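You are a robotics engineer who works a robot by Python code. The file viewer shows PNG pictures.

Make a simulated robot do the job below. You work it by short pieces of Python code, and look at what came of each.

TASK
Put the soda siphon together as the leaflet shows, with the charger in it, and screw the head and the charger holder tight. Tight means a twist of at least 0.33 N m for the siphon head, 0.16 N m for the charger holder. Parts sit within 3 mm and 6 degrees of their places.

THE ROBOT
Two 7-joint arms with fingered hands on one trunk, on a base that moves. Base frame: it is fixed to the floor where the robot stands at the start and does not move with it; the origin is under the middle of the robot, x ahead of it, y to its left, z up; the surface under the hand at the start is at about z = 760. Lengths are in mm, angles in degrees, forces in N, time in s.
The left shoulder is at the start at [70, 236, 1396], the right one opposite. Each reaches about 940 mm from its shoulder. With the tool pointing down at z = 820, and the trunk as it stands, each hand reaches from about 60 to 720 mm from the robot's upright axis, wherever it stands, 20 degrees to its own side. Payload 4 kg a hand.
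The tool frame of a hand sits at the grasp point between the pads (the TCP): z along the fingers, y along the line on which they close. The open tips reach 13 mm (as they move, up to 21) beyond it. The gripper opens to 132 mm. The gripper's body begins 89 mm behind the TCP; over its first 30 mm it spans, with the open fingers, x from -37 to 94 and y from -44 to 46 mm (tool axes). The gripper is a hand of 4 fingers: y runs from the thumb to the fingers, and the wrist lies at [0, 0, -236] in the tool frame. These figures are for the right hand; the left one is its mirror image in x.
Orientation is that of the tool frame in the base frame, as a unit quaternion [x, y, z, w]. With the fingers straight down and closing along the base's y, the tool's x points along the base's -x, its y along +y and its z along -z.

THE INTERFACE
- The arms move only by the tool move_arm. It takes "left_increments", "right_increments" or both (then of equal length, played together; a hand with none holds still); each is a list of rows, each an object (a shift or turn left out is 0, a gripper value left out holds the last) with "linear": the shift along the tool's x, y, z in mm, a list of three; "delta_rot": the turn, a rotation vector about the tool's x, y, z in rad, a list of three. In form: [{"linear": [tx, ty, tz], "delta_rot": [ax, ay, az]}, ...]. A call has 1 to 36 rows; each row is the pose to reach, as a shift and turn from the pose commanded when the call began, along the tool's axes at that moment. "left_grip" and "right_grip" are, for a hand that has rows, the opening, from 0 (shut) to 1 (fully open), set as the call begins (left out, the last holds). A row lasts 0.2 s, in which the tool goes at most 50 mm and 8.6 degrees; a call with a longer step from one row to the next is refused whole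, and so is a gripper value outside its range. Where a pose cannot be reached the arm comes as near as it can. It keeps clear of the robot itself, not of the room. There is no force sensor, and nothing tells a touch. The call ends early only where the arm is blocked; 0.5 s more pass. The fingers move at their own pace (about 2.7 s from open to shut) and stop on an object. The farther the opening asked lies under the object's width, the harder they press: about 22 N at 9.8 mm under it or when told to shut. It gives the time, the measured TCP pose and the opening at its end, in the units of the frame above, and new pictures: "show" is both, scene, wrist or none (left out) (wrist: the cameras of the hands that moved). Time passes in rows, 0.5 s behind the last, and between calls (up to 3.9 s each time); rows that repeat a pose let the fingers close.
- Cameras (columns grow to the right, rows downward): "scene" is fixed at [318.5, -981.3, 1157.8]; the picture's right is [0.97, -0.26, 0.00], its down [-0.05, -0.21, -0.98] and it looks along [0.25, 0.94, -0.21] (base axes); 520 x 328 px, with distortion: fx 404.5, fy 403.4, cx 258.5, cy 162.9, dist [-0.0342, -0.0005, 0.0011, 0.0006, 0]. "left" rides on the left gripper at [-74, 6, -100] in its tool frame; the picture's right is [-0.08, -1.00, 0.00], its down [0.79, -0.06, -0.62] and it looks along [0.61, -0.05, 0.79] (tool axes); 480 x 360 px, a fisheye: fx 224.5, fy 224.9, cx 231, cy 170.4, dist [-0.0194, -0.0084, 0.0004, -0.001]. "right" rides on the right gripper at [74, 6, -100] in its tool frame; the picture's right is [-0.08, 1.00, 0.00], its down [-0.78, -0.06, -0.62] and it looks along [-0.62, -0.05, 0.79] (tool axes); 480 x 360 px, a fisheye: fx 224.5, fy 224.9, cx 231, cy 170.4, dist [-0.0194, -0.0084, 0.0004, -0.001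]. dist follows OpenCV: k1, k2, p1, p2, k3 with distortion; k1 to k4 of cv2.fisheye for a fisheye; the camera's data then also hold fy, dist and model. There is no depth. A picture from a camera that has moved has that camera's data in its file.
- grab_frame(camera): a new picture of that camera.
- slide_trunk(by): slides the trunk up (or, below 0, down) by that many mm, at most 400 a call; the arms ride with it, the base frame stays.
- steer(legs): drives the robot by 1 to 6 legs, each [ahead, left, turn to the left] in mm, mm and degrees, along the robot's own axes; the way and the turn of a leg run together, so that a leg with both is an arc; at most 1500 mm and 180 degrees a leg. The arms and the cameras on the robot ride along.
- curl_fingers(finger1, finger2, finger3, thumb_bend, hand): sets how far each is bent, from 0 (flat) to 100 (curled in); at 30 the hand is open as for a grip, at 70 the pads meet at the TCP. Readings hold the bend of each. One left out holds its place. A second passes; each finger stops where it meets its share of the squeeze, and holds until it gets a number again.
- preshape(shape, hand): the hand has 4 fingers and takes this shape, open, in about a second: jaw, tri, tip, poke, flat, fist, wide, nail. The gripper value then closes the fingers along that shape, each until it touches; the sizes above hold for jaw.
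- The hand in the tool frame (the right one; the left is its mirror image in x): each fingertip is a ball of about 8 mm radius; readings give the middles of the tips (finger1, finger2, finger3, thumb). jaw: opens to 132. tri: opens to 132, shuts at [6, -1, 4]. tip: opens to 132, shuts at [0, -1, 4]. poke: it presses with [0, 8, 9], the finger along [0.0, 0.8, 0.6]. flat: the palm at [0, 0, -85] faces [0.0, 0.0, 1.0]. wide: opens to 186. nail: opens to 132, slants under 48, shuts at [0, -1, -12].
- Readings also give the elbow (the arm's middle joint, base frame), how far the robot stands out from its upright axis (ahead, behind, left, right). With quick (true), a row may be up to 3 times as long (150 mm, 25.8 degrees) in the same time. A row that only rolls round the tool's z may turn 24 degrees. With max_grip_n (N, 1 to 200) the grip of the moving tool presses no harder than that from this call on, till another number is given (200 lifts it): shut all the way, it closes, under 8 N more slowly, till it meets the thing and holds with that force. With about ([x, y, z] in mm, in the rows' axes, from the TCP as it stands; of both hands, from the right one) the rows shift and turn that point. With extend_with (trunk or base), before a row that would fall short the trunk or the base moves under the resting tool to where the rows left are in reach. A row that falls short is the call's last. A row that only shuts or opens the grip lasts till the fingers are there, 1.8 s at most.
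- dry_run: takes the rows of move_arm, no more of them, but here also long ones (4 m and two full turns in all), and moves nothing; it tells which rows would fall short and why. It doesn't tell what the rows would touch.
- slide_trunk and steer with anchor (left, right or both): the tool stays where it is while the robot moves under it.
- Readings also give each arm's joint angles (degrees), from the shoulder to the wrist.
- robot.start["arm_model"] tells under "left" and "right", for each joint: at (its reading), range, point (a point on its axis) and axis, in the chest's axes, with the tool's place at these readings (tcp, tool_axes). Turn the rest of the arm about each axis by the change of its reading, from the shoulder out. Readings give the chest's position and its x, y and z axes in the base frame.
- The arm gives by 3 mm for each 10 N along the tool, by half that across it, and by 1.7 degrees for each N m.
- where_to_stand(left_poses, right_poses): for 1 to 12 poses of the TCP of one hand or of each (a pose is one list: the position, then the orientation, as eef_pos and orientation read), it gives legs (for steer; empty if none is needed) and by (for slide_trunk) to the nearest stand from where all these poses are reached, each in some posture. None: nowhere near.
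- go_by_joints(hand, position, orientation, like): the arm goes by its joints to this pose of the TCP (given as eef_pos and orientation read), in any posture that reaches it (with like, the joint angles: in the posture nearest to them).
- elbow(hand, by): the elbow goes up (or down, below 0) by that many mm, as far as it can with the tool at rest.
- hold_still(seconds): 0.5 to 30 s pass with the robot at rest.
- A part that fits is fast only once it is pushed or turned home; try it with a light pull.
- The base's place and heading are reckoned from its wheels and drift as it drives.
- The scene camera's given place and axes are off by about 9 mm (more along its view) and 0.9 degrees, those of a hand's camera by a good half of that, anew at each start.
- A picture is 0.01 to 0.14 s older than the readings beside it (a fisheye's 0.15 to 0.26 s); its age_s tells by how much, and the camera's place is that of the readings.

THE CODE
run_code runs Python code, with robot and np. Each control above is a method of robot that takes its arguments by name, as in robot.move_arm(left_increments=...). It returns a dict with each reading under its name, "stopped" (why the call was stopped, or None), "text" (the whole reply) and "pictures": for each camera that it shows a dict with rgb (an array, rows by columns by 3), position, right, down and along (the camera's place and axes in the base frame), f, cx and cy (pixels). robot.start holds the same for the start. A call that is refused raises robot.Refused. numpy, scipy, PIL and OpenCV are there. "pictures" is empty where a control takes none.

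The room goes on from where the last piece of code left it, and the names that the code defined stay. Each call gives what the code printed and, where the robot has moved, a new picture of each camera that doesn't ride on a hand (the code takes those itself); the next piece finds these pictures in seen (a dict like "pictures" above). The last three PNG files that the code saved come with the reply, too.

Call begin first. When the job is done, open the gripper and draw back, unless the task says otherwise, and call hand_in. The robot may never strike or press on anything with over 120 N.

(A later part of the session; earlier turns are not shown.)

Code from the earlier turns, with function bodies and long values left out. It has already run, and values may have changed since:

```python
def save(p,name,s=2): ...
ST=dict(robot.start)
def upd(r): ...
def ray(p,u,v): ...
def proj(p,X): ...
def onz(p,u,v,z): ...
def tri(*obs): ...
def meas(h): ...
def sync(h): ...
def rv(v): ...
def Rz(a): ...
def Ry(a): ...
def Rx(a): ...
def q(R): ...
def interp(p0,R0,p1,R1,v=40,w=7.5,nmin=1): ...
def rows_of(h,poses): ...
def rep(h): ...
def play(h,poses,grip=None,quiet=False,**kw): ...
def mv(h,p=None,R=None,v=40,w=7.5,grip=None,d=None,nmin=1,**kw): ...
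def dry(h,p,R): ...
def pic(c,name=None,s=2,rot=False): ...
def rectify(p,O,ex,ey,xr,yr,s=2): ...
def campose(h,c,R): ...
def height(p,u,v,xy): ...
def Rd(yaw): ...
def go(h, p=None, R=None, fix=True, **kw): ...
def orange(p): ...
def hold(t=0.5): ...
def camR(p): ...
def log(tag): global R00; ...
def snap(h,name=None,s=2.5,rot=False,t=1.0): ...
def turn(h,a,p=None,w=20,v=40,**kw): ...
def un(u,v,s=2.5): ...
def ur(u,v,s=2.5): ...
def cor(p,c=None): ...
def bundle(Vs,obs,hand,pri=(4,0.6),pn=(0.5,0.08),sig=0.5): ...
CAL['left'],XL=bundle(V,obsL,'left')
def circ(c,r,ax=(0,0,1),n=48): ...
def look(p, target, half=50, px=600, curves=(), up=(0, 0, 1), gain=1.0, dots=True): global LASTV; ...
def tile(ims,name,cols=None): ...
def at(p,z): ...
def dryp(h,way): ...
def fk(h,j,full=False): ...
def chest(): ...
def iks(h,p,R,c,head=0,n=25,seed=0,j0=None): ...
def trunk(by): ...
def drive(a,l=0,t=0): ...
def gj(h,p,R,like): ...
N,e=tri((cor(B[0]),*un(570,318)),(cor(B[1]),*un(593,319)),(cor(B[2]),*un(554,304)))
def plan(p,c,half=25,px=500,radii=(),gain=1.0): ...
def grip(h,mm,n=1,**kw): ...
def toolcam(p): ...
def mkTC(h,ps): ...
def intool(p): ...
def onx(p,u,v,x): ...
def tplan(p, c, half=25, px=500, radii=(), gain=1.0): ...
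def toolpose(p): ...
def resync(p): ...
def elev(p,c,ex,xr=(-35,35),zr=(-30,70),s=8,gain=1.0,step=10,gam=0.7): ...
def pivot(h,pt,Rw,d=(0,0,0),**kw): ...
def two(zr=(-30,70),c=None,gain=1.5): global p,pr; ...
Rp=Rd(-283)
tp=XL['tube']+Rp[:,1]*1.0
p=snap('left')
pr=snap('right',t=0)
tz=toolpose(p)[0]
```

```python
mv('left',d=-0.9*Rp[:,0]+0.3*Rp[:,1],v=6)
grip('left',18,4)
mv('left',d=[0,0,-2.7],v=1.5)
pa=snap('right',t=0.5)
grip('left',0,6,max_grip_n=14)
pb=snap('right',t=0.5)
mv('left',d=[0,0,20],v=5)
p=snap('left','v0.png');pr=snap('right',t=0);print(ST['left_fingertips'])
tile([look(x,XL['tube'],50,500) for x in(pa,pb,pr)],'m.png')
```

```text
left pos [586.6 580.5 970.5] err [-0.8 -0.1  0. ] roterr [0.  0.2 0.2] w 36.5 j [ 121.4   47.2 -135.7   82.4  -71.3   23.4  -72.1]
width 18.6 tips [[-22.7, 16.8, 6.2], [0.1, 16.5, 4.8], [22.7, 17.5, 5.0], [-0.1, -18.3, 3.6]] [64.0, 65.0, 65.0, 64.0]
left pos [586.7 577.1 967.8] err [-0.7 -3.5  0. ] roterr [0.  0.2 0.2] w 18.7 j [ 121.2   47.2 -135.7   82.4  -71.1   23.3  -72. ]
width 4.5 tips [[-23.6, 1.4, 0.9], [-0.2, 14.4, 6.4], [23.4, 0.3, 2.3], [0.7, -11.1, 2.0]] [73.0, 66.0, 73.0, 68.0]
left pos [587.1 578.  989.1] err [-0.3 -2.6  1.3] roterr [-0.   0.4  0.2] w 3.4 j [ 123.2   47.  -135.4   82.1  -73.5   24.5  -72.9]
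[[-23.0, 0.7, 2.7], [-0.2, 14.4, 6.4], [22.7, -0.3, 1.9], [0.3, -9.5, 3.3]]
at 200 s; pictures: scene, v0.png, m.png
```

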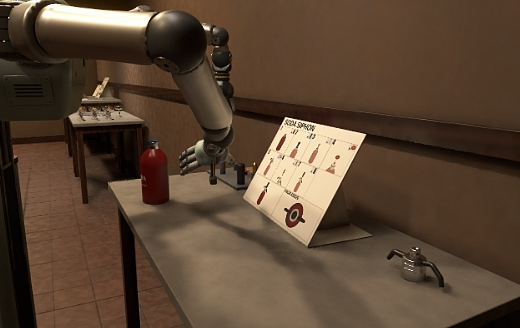

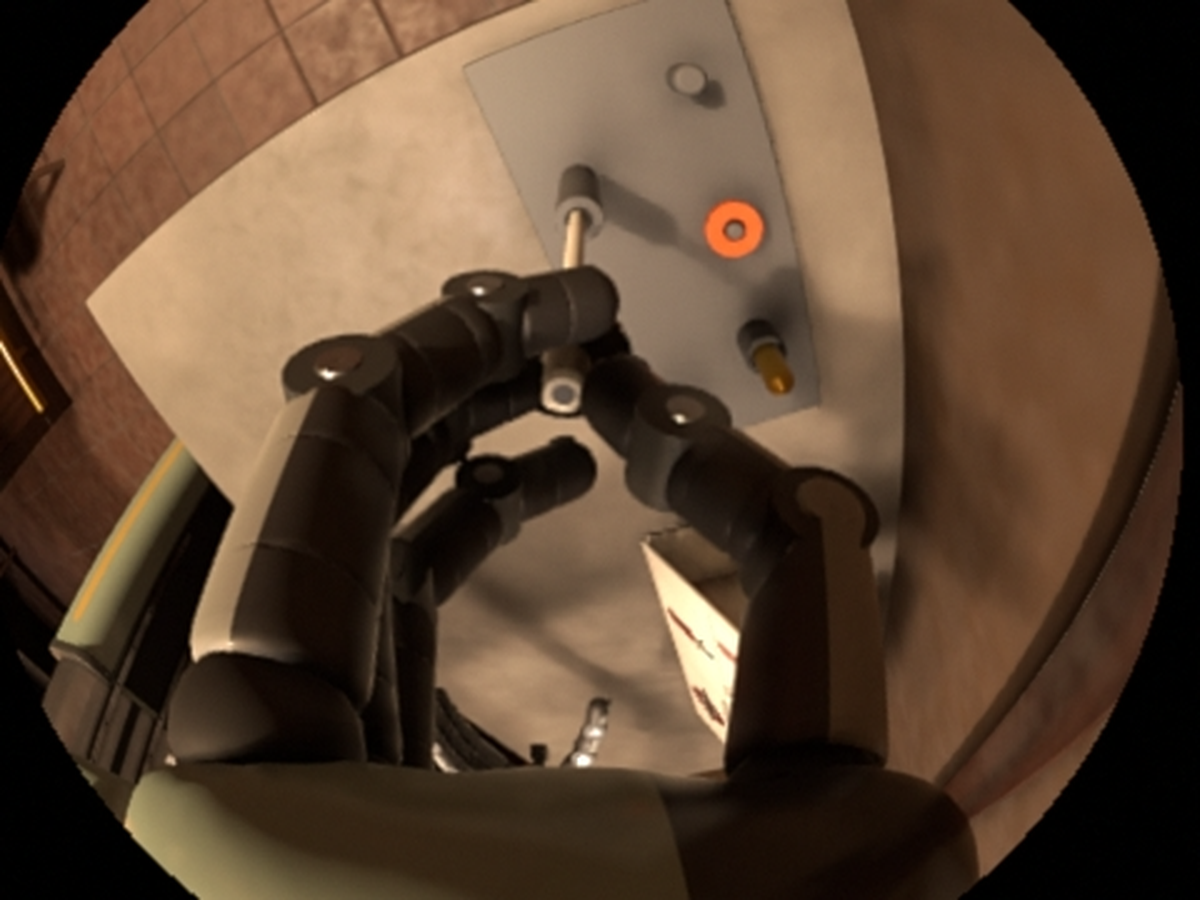

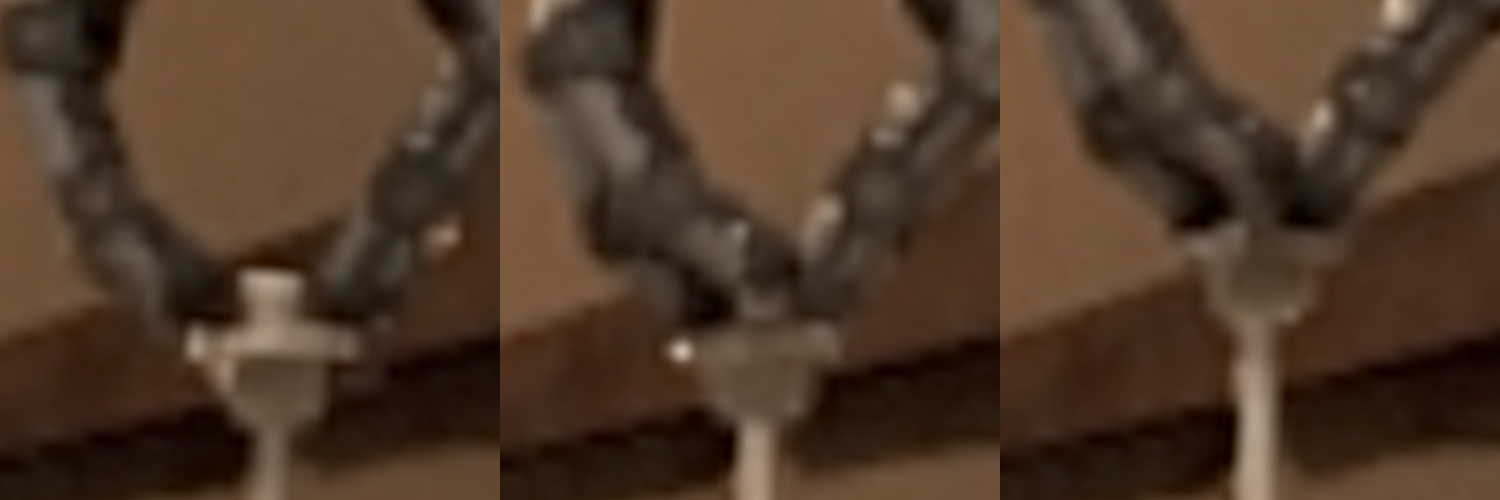

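```python
mv('left',d=[0,0,90],v=8)
p=snap('left','v0.png');pr=snap('right',t=0);print(ST['left_fingertips'])
tile([look(pr,at(XL['tube'],960),150,800)],'m.png')
```

```text
left pos [ 587.4  577.2 1080.1] err [-0.  -3.4  2.3] roterr [-0.1  0.3  0.2] w 3.3 j [ 131.    43.6 -134.7   77.3  -83.4   30.7  -78.7]
[[-23.0, 0.7, 2.7], [0.6, 12.9, 6.4], [22.7, -0.3, 1.9], [-0.1, -10.7, 2.6]]
at 204 s; pictures: scene, v0.png, m.png
```

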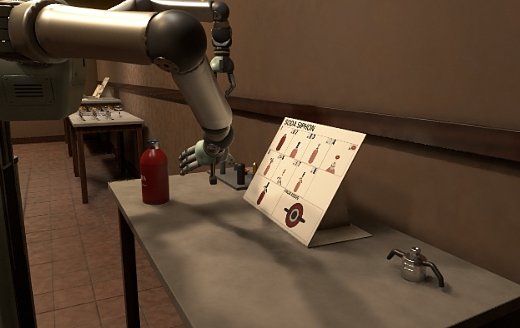

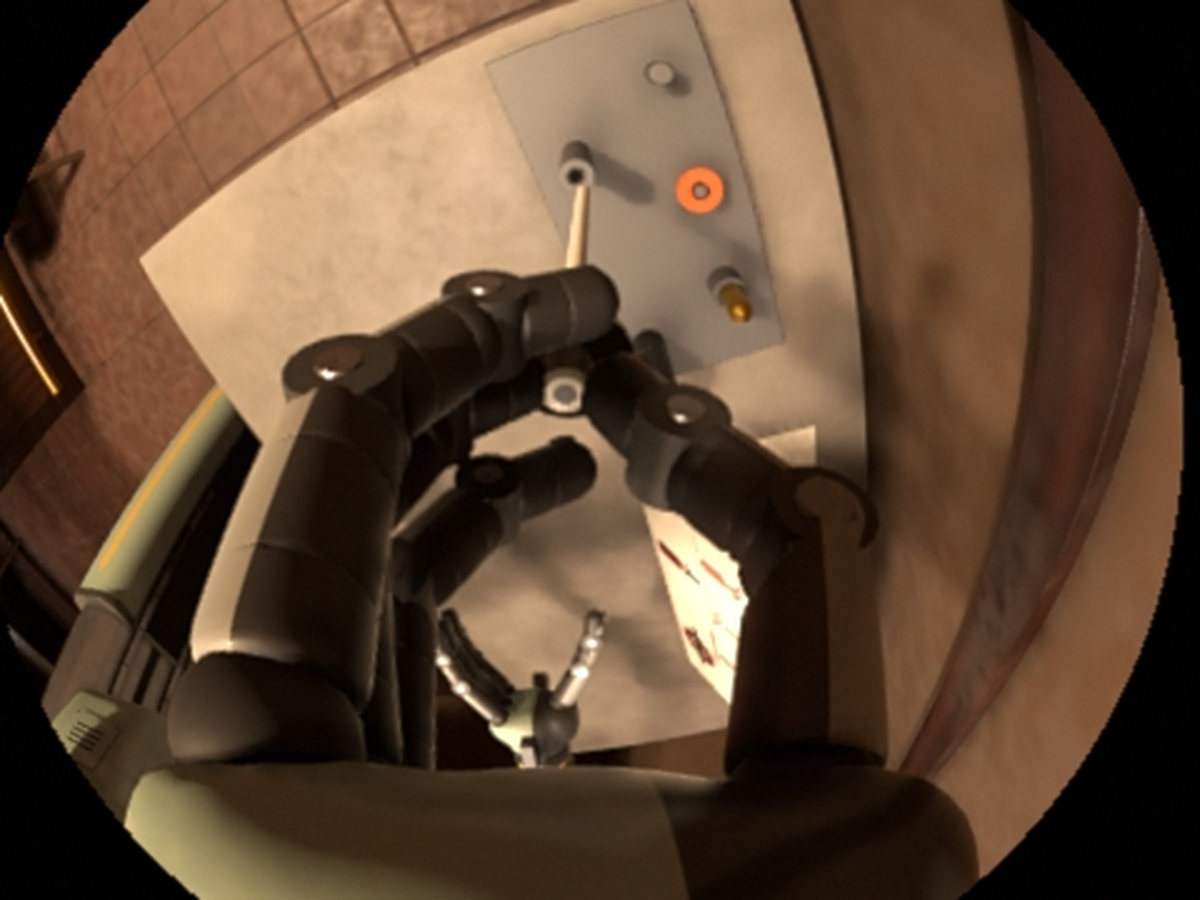

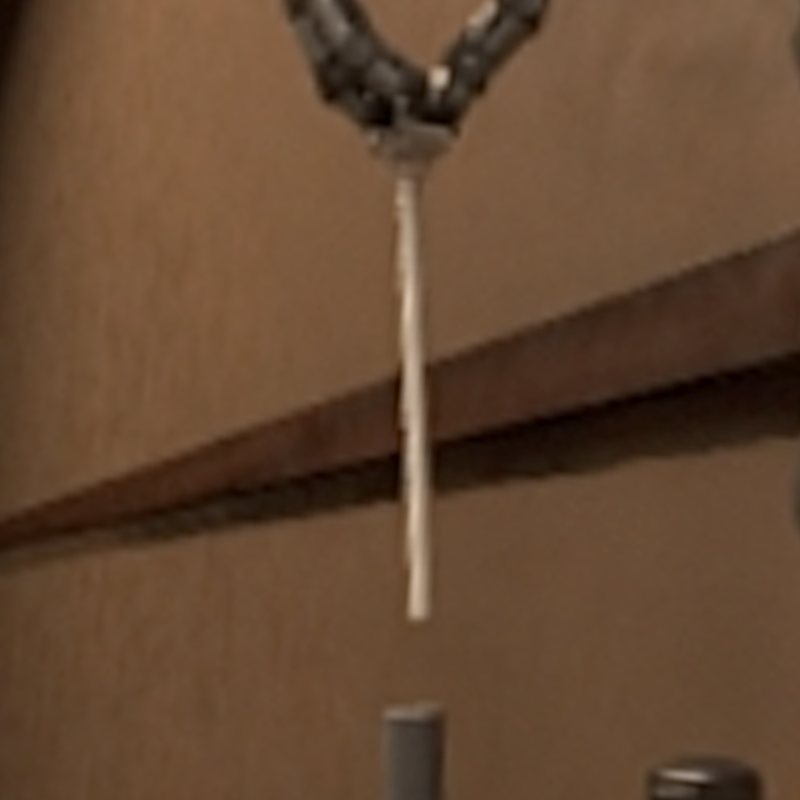

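```python
trunk(100)
mv('left',[560,500,1185],Rd(-240),v=20,w=5)
drive(-160)
print(dryp('left',[([N[0],N[1],1185],Rd(-180)),([N[0],N[1],975],Rd(-180))]))
```

```text
None [13.4, 156.7, 1336.6]
left pos [ 588.   578.2 1178.5] err [ 0.6 -2.4  0.7] roterr [-0.   0.4  0.2] w 1.3 j [ 132.    43.  -136.1   77.5  -82.7   31.7  -78.5]
right pos [475.6 200.7 997.2] err [ 1.7  0.2 -2.5] roterr [-0.  0. -0.] w 131.9 j [  88.4   40.6 -122.5  109.8   -3.7   14.1  -23.4]
left pos [ 560.8  498.1 1187.7] err [ 0.8 -1.9  2.7] roterr [ 0.1  0.2 -0. ] w 1.3 j [ 135.8   41.6 -133.8   92.4  -79.1   32.   -19. ]
None [-160.2, 159.9, -0.4] [-151.3  157.9 1338.2] dyaw -0.03
left pos [ 396.4  496.6 1187.1] err [-0.  -3.1  3.8] roterr [-0.2  0.3  0.3] w 1.3 j [ 135.7   41.7 -133.6   92.5  -79.1   32.   -18.6]
right pos [311.1 200.6 998.9] err [1.  0.4 0.9] roterr [-0.2  0.  -0. ] w 131.9 j [  88.2   40.5 -122.6  109.6   -3.5   14.1  -23.6]
6 rows: every row is in reach
at 211 s; pictures: scene
```

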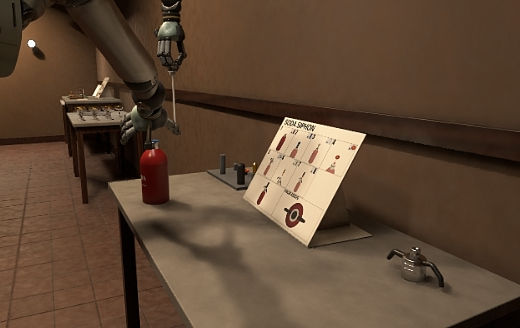

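```python
mv('left',[N[0],N[1],1180],Rd(-180),v=20,w=5)
p=snap('left','v0.png',t=2);pr=snap('right',t=0);resync(p);print(ST['left_fingertips'])
tile([elev(pr,N,[1,0,0],xr=(-50,50),zr=(-30,240),s=4,gain=1.3),elev(p,N,[0,-1,0],xr=(-50,50),zr=(-30,240),s=4,gain=1.3)],'m.png')
```

```text
left pos [ 318.8  308.5 1185.3] err [-0.6 -2.9  5.3] roterr [-0.1  0.3  0.2] w 1.2 j [ 135.3   30.5 -120.   113.6  -70.3   33.3   79. ]
resync left [ 1.3 -2.6  5.6] [-0.2  0.3  0.2]
[[-22.9, -1.2, 2.2], [0.6, 12.9, 6.4], [22.9, -1.1, 2.3], [-0.1, -10.7, 2.6]]
at 216 s; pictures: scene, v0.png, m.png
```

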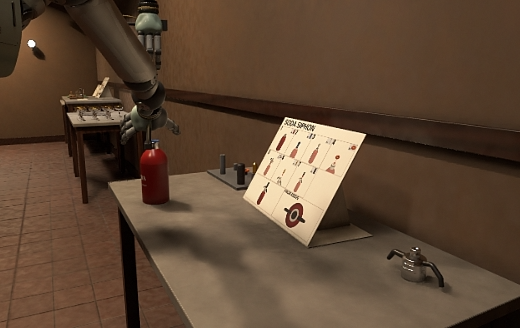

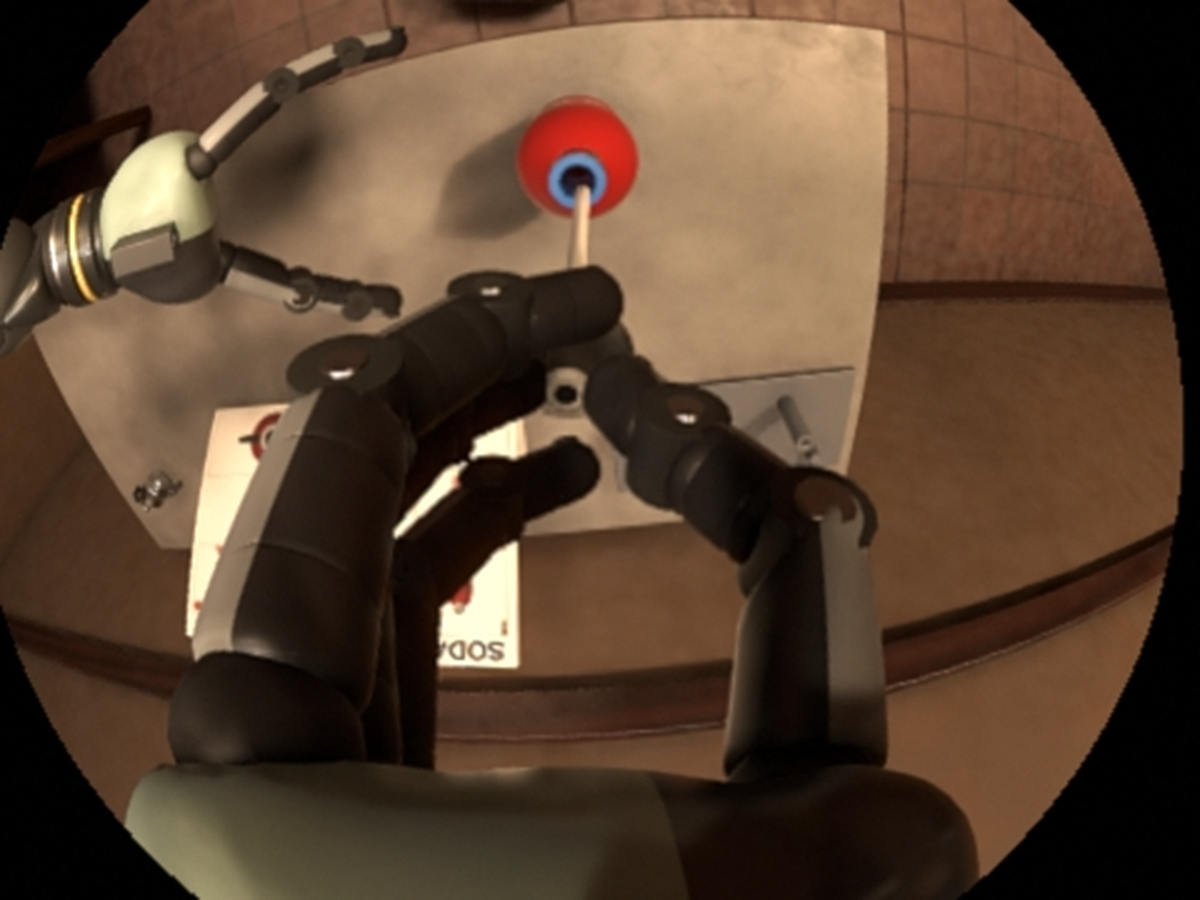

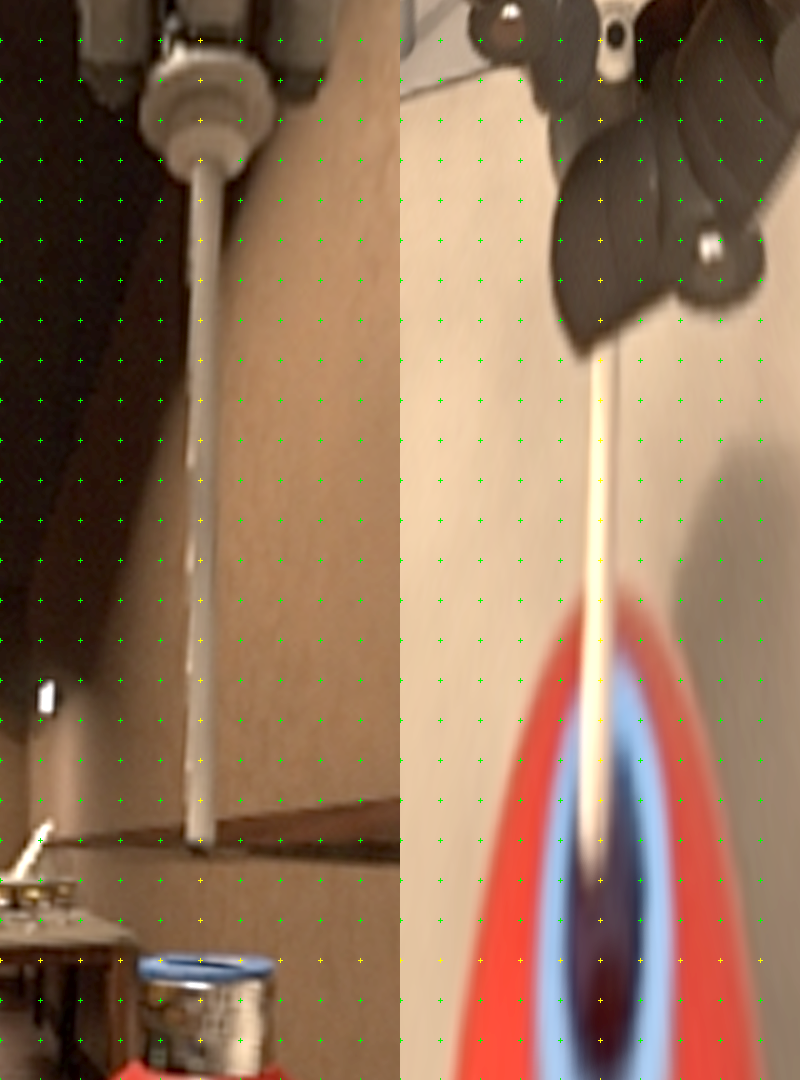

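```python
pivot('left',N+[0,0,32],Rx(-1.65)@Ry(-0.55),d=[1.3,-3.3,-15],v=6)
mv('left',d=[0,0,-60],v=10)
hold(0.5)
mv('left',d=[0,0,-105],v=10)
two()
```

```text
left pos [ 321.1  310.8 1170.6] err [ 1.  -0.4  0. ] roterr [ 0.2 -0.2  0.1] w 1.2 j [ 133.7   32.6 -120.2  115.2  -68.7   30.3   79.5]
left pos [ 319.7  312.5 1110.6] err [-0.4  1.3  0. ] roterr [ 0.3 -0.1  0.1] w 1.2 j [ 127.3   32.6 -122.6  117.   -64.7   22.4   81.2]
left pos [ 319.6  309.8 1007. ] err [-0.5 -1.4  1.4] roterr [ 0.3 -0.1  0.1] w 1.2 j [ 116.1   30.2 -128.3  115.4  -57.2   10.    81. ]
at 223 s; pictures: scene, m.png
```

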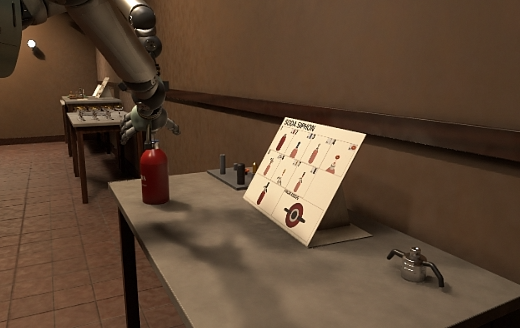

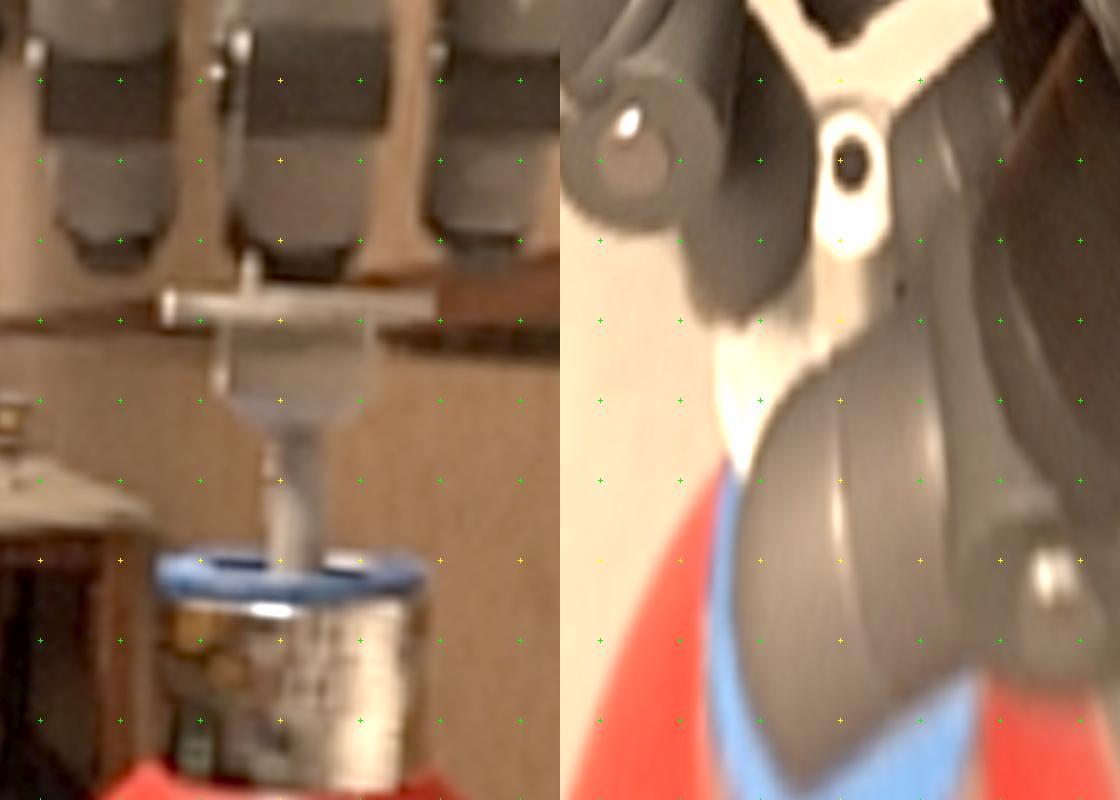

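```python
mv('left',d=[-0.9,0.7,-12],v=3);mv('left',d=[0,0,-18.5],v=2.5)
two()
```

```text
left pos [319.  312.5 991.9] err [-0.2  0.6 -1.7] roterr [ 0.3 -0.2 -0. ] w 1.2 j [ 111.9   31.3 -125.6  114.5  -59.4    7.3   79.8]
left pos [320.  311.8 976. ] err [ 0.8 -0.1  0.9] roterr [ 0.3 -0.4  0.1] w 1.3 j [ 109.7   31.  -126.1  113.5  -58.4    5.3   79.1]
at 227 s; pictures: scene, m.png
```

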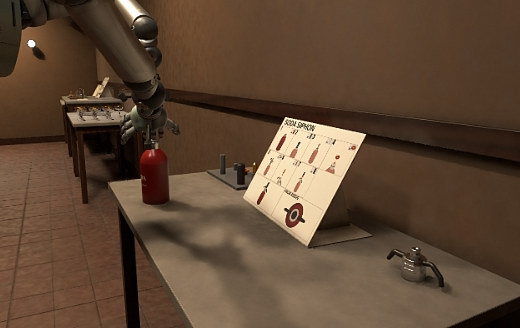

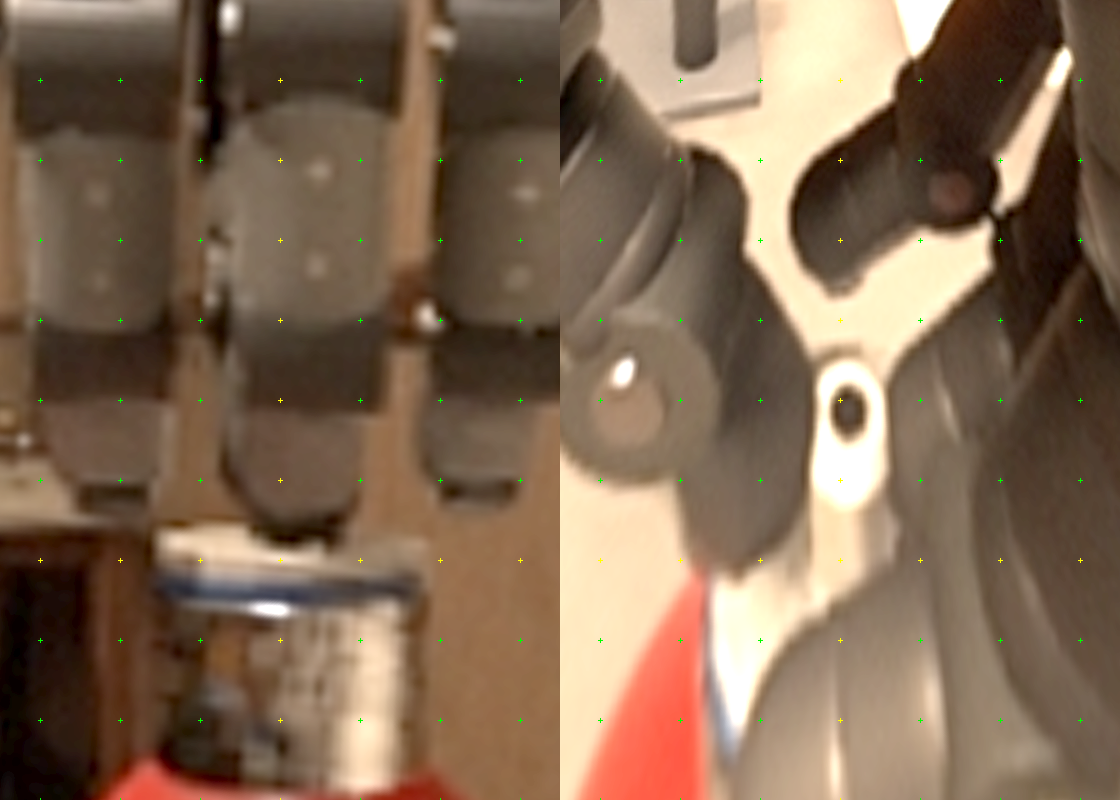

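```python
mv('left',d=[0,0,-1.5],v=1);mv('left',d=[0,0,1.5],v=1.5)
grip('left',48,6)
mv('left',d=[0,0,50],v=15)
pr=snap('right');p=snap('left',t=0)
tile([elev(pr,N,[1,0,0],gain=1.3),elev(p,N,[0,-1,0],gain=1.0)],'m2.png')
mv('left',[340,420,1100],Rd(-230))
drive(160);trunk(-100)
mv('right',d=[-40,0,-30])
Rp=Rd(-290);G=at(XL['gask'],792);tp=G+Rp[:,1]*1.0
mv('left',at(tp,920),Rp,v=30)
p=snap('left');resync(p);pg0=p
mv('left',at(tp,825),Rp,v=15)
p=snap('left','v0.png');pr=snap('right',t=0);tz=toolpose(p)[0];print(tz)
tile([tplan(p,[0,-1,tz[2]-795],radii=(6.5,17)),plan(p,at(G,795),radii=(6.5,17)),look(pr,G+[0,0,15],50,500)],'m.png')
```

```text
left pos [320.5 312.  976. ] err [1.3 0.1 2.4] roterr [ 0.3 -0.2 -0. ] w 1.3 j [ 109.7   31.  -126.1  113.3  -58.4    5.5   78.9]
left pos [320.4 311.9 976. ] err [ 1.2 -0.   0.9] roterr [ 0.2 -0.1  0.1] w 1.3 j [ 109.7   31.  -126.1  113.3  -58.4    5.5   78.9]
width 48.8 tips [[-23.0, 31.5, 4.6], [0.6, 32.5, 4.6], [22.5, 32.1, 4.7], [0.0, -33.5, 3.6]] [56.0, 56.0, 56.0, 55.0]
left pos [ 319.1  314.3 1025.8] err [-0.1  2.4  0.7] roterr [ 0.2 -0.1  0.1] w 48.8 j [ 115.9   32.6 -124.   116.   -61.8   10.9   80.3]
left pos [ 339.6  419.7 1099.9] err [-0.4 -0.3 -0.1] roterr [-0.3 -0.   0.2] w 48.8 j [ 128.4   44.1 -128.6  113.1  -70.1   20.4   13.8]
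None [-0.1, 155.6, -0.3] [   6.9  156.5 1337.9] dyaw -0.22
left pos [ 498.1  415.8 1099.6] err [-1.3 -0.9 -1. ] roterr [-0.2 -0.1  0.3] w 48.8 j [ 128.3   44.1 -128.6  113.   -70.1   20.3   13.9]
right pos [469.  197.5 998.4] err [ 0.3  0.5 -0.2] roterr [-0.1  0.   0. ] w 131.9 j [  88.3   40.6 -122.5  109.7   -3.6   14.1  -23.5]
None [5.0, 156.2, 1238.1]
left pos [499.  415.4 999.4] err [-0.4 -1.3 -1.2] roterr [-0.2 -0.1  0.3] w 48.8 j [ 128.6   44.  -128.8  113.   -70.    20.5   13.9]
right pos [467.9 197.1 899.4] err [-0.8  0.1  0.8] roterr [-0.1  0.   0. ] w 131.9 j [  88.5   40.6 -122.6  109.8   -3.5   14.1  -23.3]
right pos [428.1 198.4 867.7] err [-0.6  1.4 -0.9] roterr [-0.2  0.   0.2] w 131.9 j [  84.    41.4 -124.2  113.3   -1.5    9.3  -27.9]
left pos [668.3 546.6 918.5] err [ 0.3 -2.1 -1.5] roterr [-0.3 -0.   0.2] w 48.8 j [ 105.5   31.7 -132.2   55.7  -68.    29.7  -84.4]
resync left [-1.1 -0.8 -0.7] [-0.2  0.1  0.1]
left pos [667.  548.4 826.3] err [-1.  -0.3  1.3] roterr [ 0.2 -0.   0.2] w 48.8 j [  92.3   30.3 -125.3   47.4  -64.6   23.6  -87.5]
[667.8 549.  826. ]
at 248 s; pictures: scene, m2.png, v0.png, m.png
```

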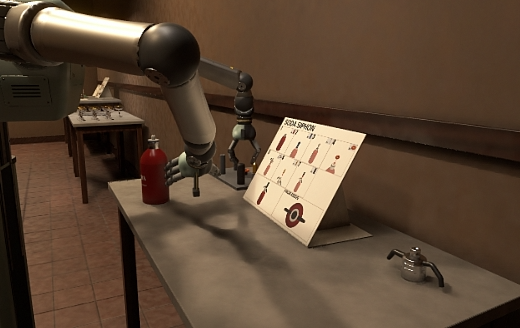

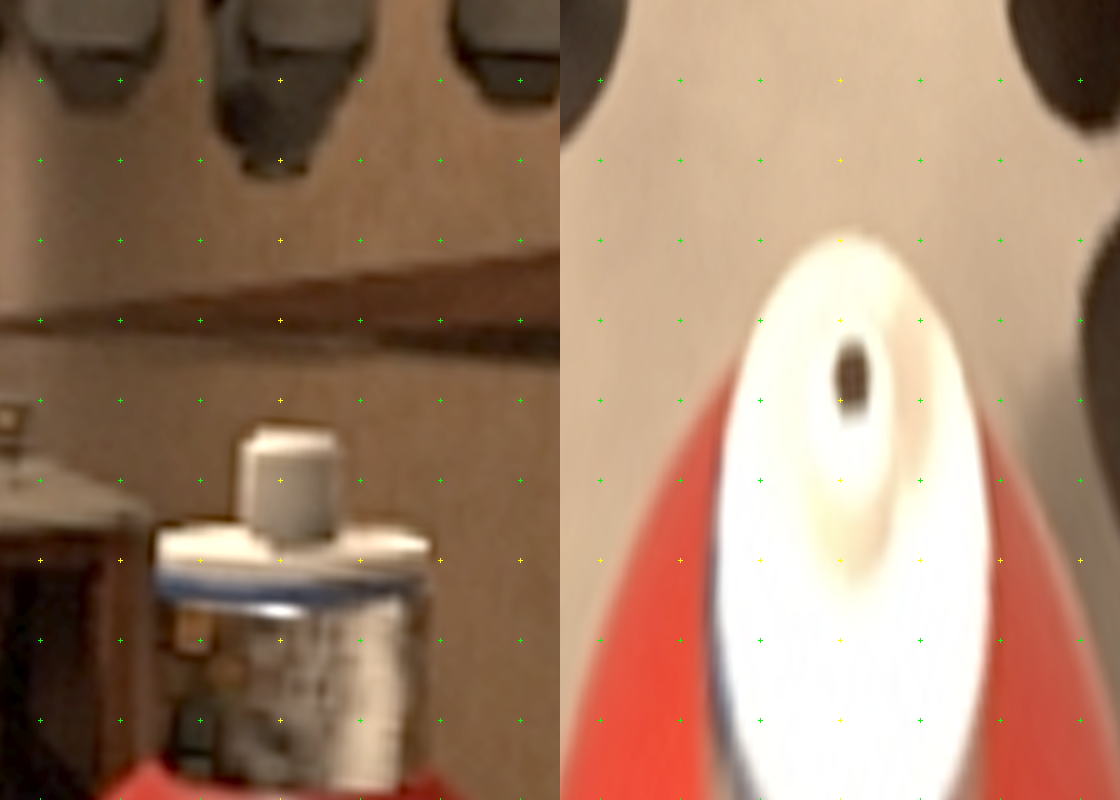

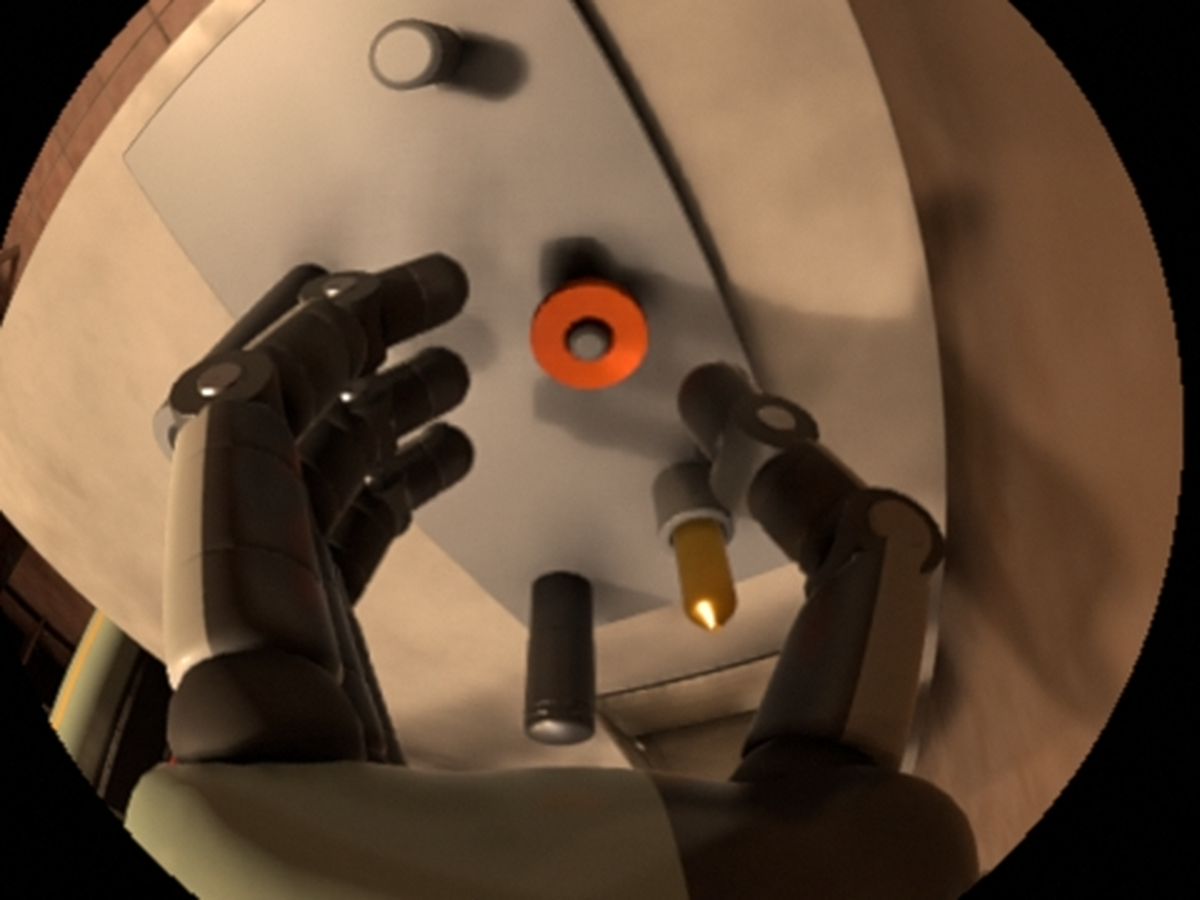

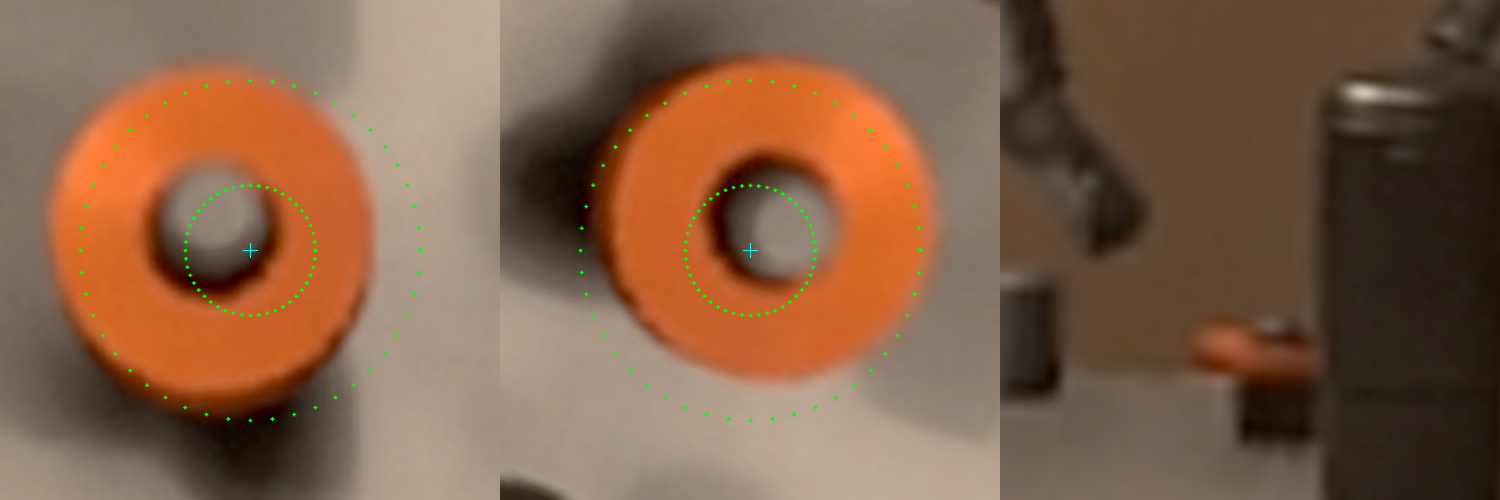

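```python
mv('right',d=[-60,-5,0],v=20)
mv('left',d=2.6*Rp[:,0]-3.9*Rp[:,1]+np.array([0,0,-27]),v=8)
p=snap('left');pr=snap('right',t=0);tz=toolpose(p)[0];print(tz,ST['left_fingertips'])
tile([tplan(p,[0,-1,tz[2]-793.7],radii=(6.5,16.5)),look(pr,G+[0,0,10],50,500)],'m.png')
```

```text
right pos [368.2 193.6 870.1] err [-0.5  1.6  1.5] roterr [-0.2 -0.1 -0.2] w 131.9 j [  79.8   46.5 -123.4  122.6   -2.6    2.2  -33.4]
left pos [672.5 546.8 798.4] err [1.7 1.9 0.4] roterr [ 0.2 -0.   0.2] w 48.8 j [  88.2   27.3 -126.4   41.5  -62.    25.5  -88.1]
[671.6 547.2 797.8] [[-23.0, 31.5, 4.6], [0.6, 32.5, 4.6], [22.5, 32.1, 4.7], [0.0, -33.5, 3.6]]
at 252 s; pictures: scene, m.png
```

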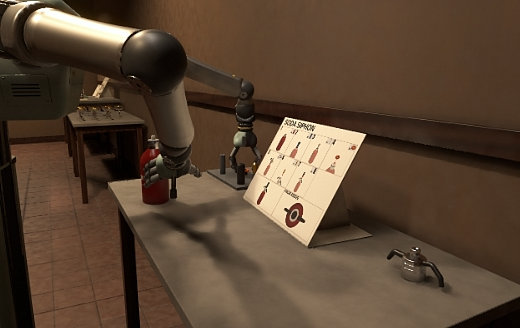

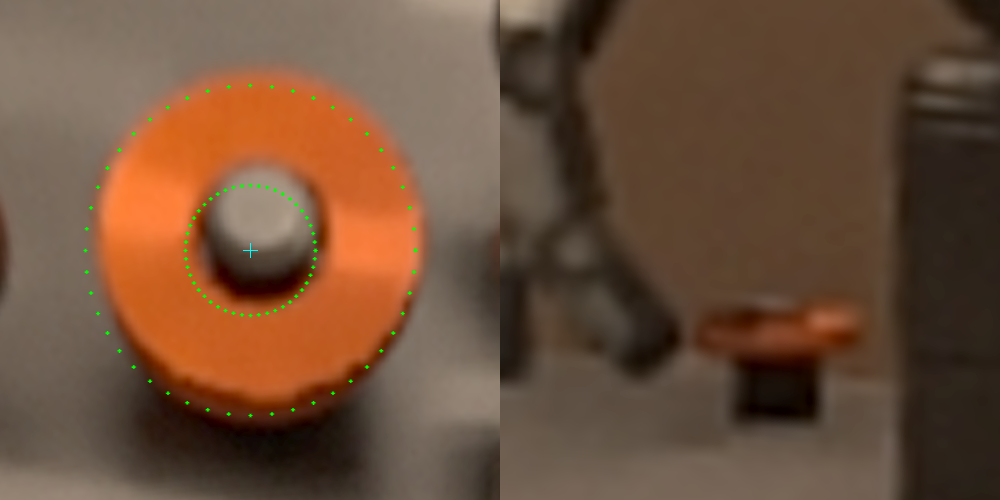

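```python
mv('left',d=1.7*Rp[:,0]+1.0*Rp[:,1]+np.array([0,0,-2.5]),v=2)
pa=snap('left');pra=snap('right',t=0)
grip('left',20,10,max_grip_n=8)
pb=snap('left');prb=snap('right',t=0);print(ST['left_fingertips'])
mv('left',d=[0,0,20],v=4)
p=snap('left','v0.png');pr=snap('right',t=0);print(ST['left_fingertips'])
tile([tplan(x,[0,-1,1.5],radii=(6.5,16.5)) for x in(pa,pb,p)]+[look(x,G+[0,0,10],50,500) for x in(pra,prb,pr)],'m.png',3)
```

```text
left pos [668.9 543.5 795.2] err [-0.3 -0.1 -0.3] roterr [0.1 0.1 0.2] w 48.8 j [  88.2   27.8 -125.8   42.8  -61.9   24.5  -87.6]
width 26.4 tips [[-23.3, 16.1, 4.1], [-0.7, 24.3, 5.5], [23.0, 15.2, 3.6], [0.0, -22.3, 3.9]] [66.0, 61.0, 66.0, 62.0]
[[-23.3, 16.1, 4.1], [-0.7, 24.3, 5.5], [23.0, 15.2, 3.6], [0.0, -22.3, 3.9]]
left pos [668.9 544.2 814.4] err [-0.3  0.6 -1.1] roterr [ 0.2 -0.1  0.2] w 26.1 j [  90.4   28.9 -125.4   45.   -63.5   24.1  -87.5]
[[-23.3, 16.1, 4.1], [0.0, 22.9, 5.6], [23.0, 15.2, 3.6], [0.0, -22.3, 3.9]]
at 260 s; pictures: scene, v0.png, m.png
```

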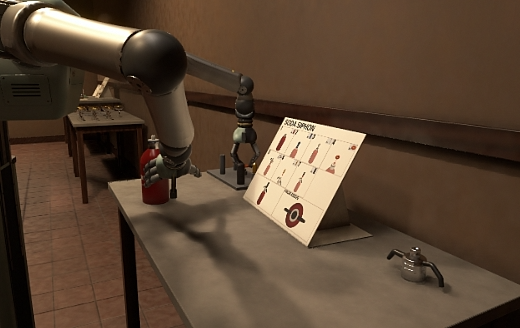

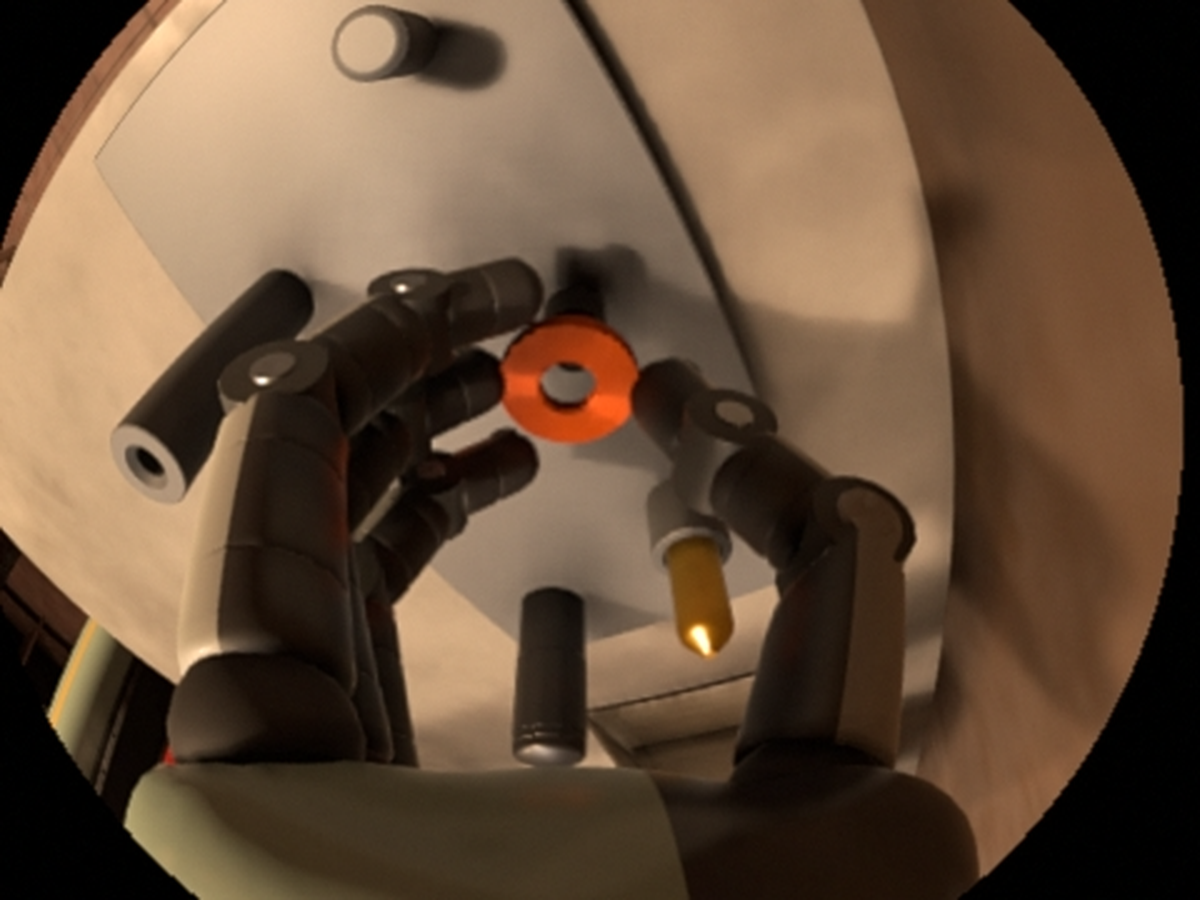

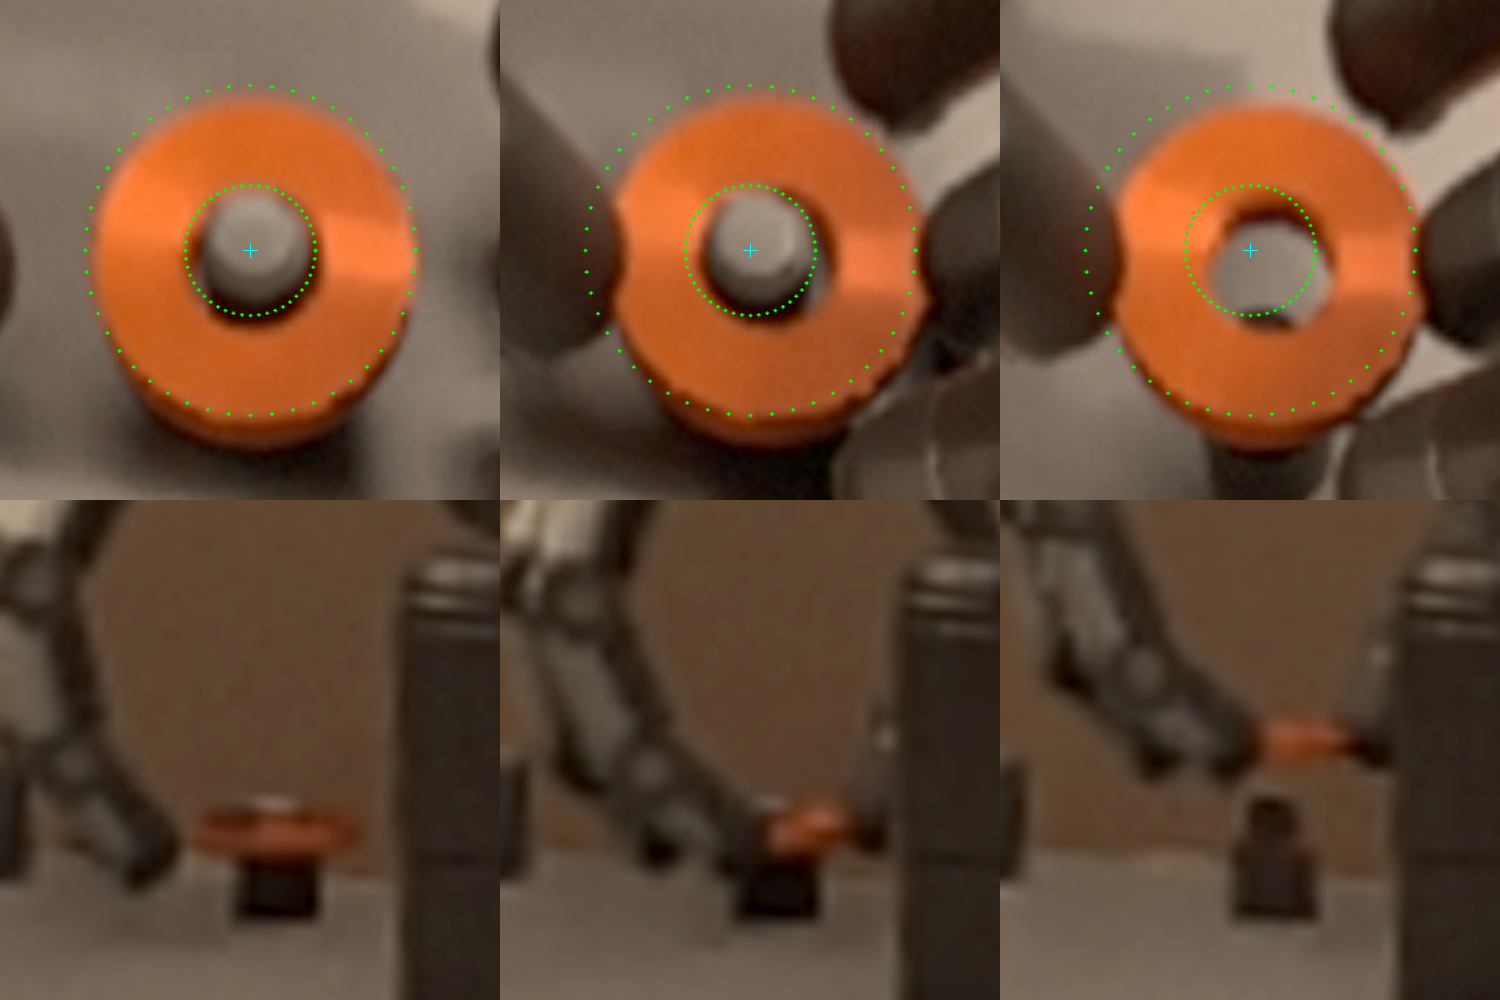

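```python
mv('right',d=[100,5,30],v=25)
mv('left',d=[0,0,110],v=15)
trunk(100)
mv('left',[560,500,1060],Rd(-240),v=25,w=6)
drive(-160)
mv('left',[N[0],N[1],1030],Rd(-180),v=25,w=6)
p=snap('left');resync(p)
mv('left',[N[0]+1,N[1],995],Rd(-180),v=10)
two(zr=(-10,70),gain=1.2);save(p,'v0.png',2.5);print(toolpose(p)[0],ST['left_fingertips'])
```

```text
right pos [468.  197.4 897.2] err [-0.7  0.4 -1.4] roterr [-0.   0.1 -0. ] w 131.9 j [  85.    41.6 -118.2  109.4   -7.1   14.   -25.4]
left pos [669.6 543.1 924.8] err [ 0.4 -0.5 -0.7] roterr [ 0.2 -0.1  0.2] w 26.0 j [ 102.6   32.1 -124.4   52.4  -73.8   24.8  -88.7]
None [6.3, 157.0, 1336.3]
left pos [ 671.   545.  1023.3] err [ 1.8  1.4 -2.2] roterr [0.3 0.  0. ] w 24.3 j [ 103.3   32.  -124.9   52.5  -74.1   25.4  -88.7]
right pos [469.  197.  997.8] err [ 0.3 -0.  -0.8] roterr [-0.1  0.   0. ] w 131.9 j [  86.5   41.7 -119.2  110.1   -6.4   14.   -24.4]
left pos [ 558.8  501.5 1059.8] err [-1.2  1.5 -0.2] roterr [0.  0.3 0.2] w 23.9 j [ 115.3   48.8 -122.3   93.5  -76.2   15.5  -17.5]
None [-159.3, 159.9, -0.4] [-155.4  158.3 1338.3] dyaw -0.14
left pos [ 398.6  501.4 1061.1] err [-0.9  1.   0.8] roterr [ 0.2 -0.3  0.2] w 23.9 j [ 115.4   48.9 -122.2   94.   -76.2   14.9  -17.2]
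right pos [308.1 197.1 999.4] err [ 0.6 -0.5  0.5] roterr [-0.2  0.1 -0. ] w 131.9 j [  86.1   41.5 -119.3  109.7   -6.2   14.1  -24.7]
left pos [ 320.9  312.7 1027.7] err [ 1.5  1.3 -2.3] roterr [ 0.3 -0.3  0.1] w 23.9 j [ 109.7   33.7 -115.   113.9  -71.2    8.8   78.7]
resync left [ 2.4  1.8 -1.2] [ 0.3 -0.3 -0.1]
left pos [317.2 311.3 995.3] err [-3.2 -0.1  0.3] roterr [-0.1 -0.1 -0. ] w 23.9 j [ 105.6   33.4 -116.3  113.1  -68.7    4.9   78.1]
[317.9 311.5 994.7] [[-22.5, 14.4, 3.6], [0.0, 22.9, 5.6], [23.4, 13.8, 4.6], [-0.3, -22.5, 3.9]]
at 277 s; pictures: scene, m.png, v0.png
```

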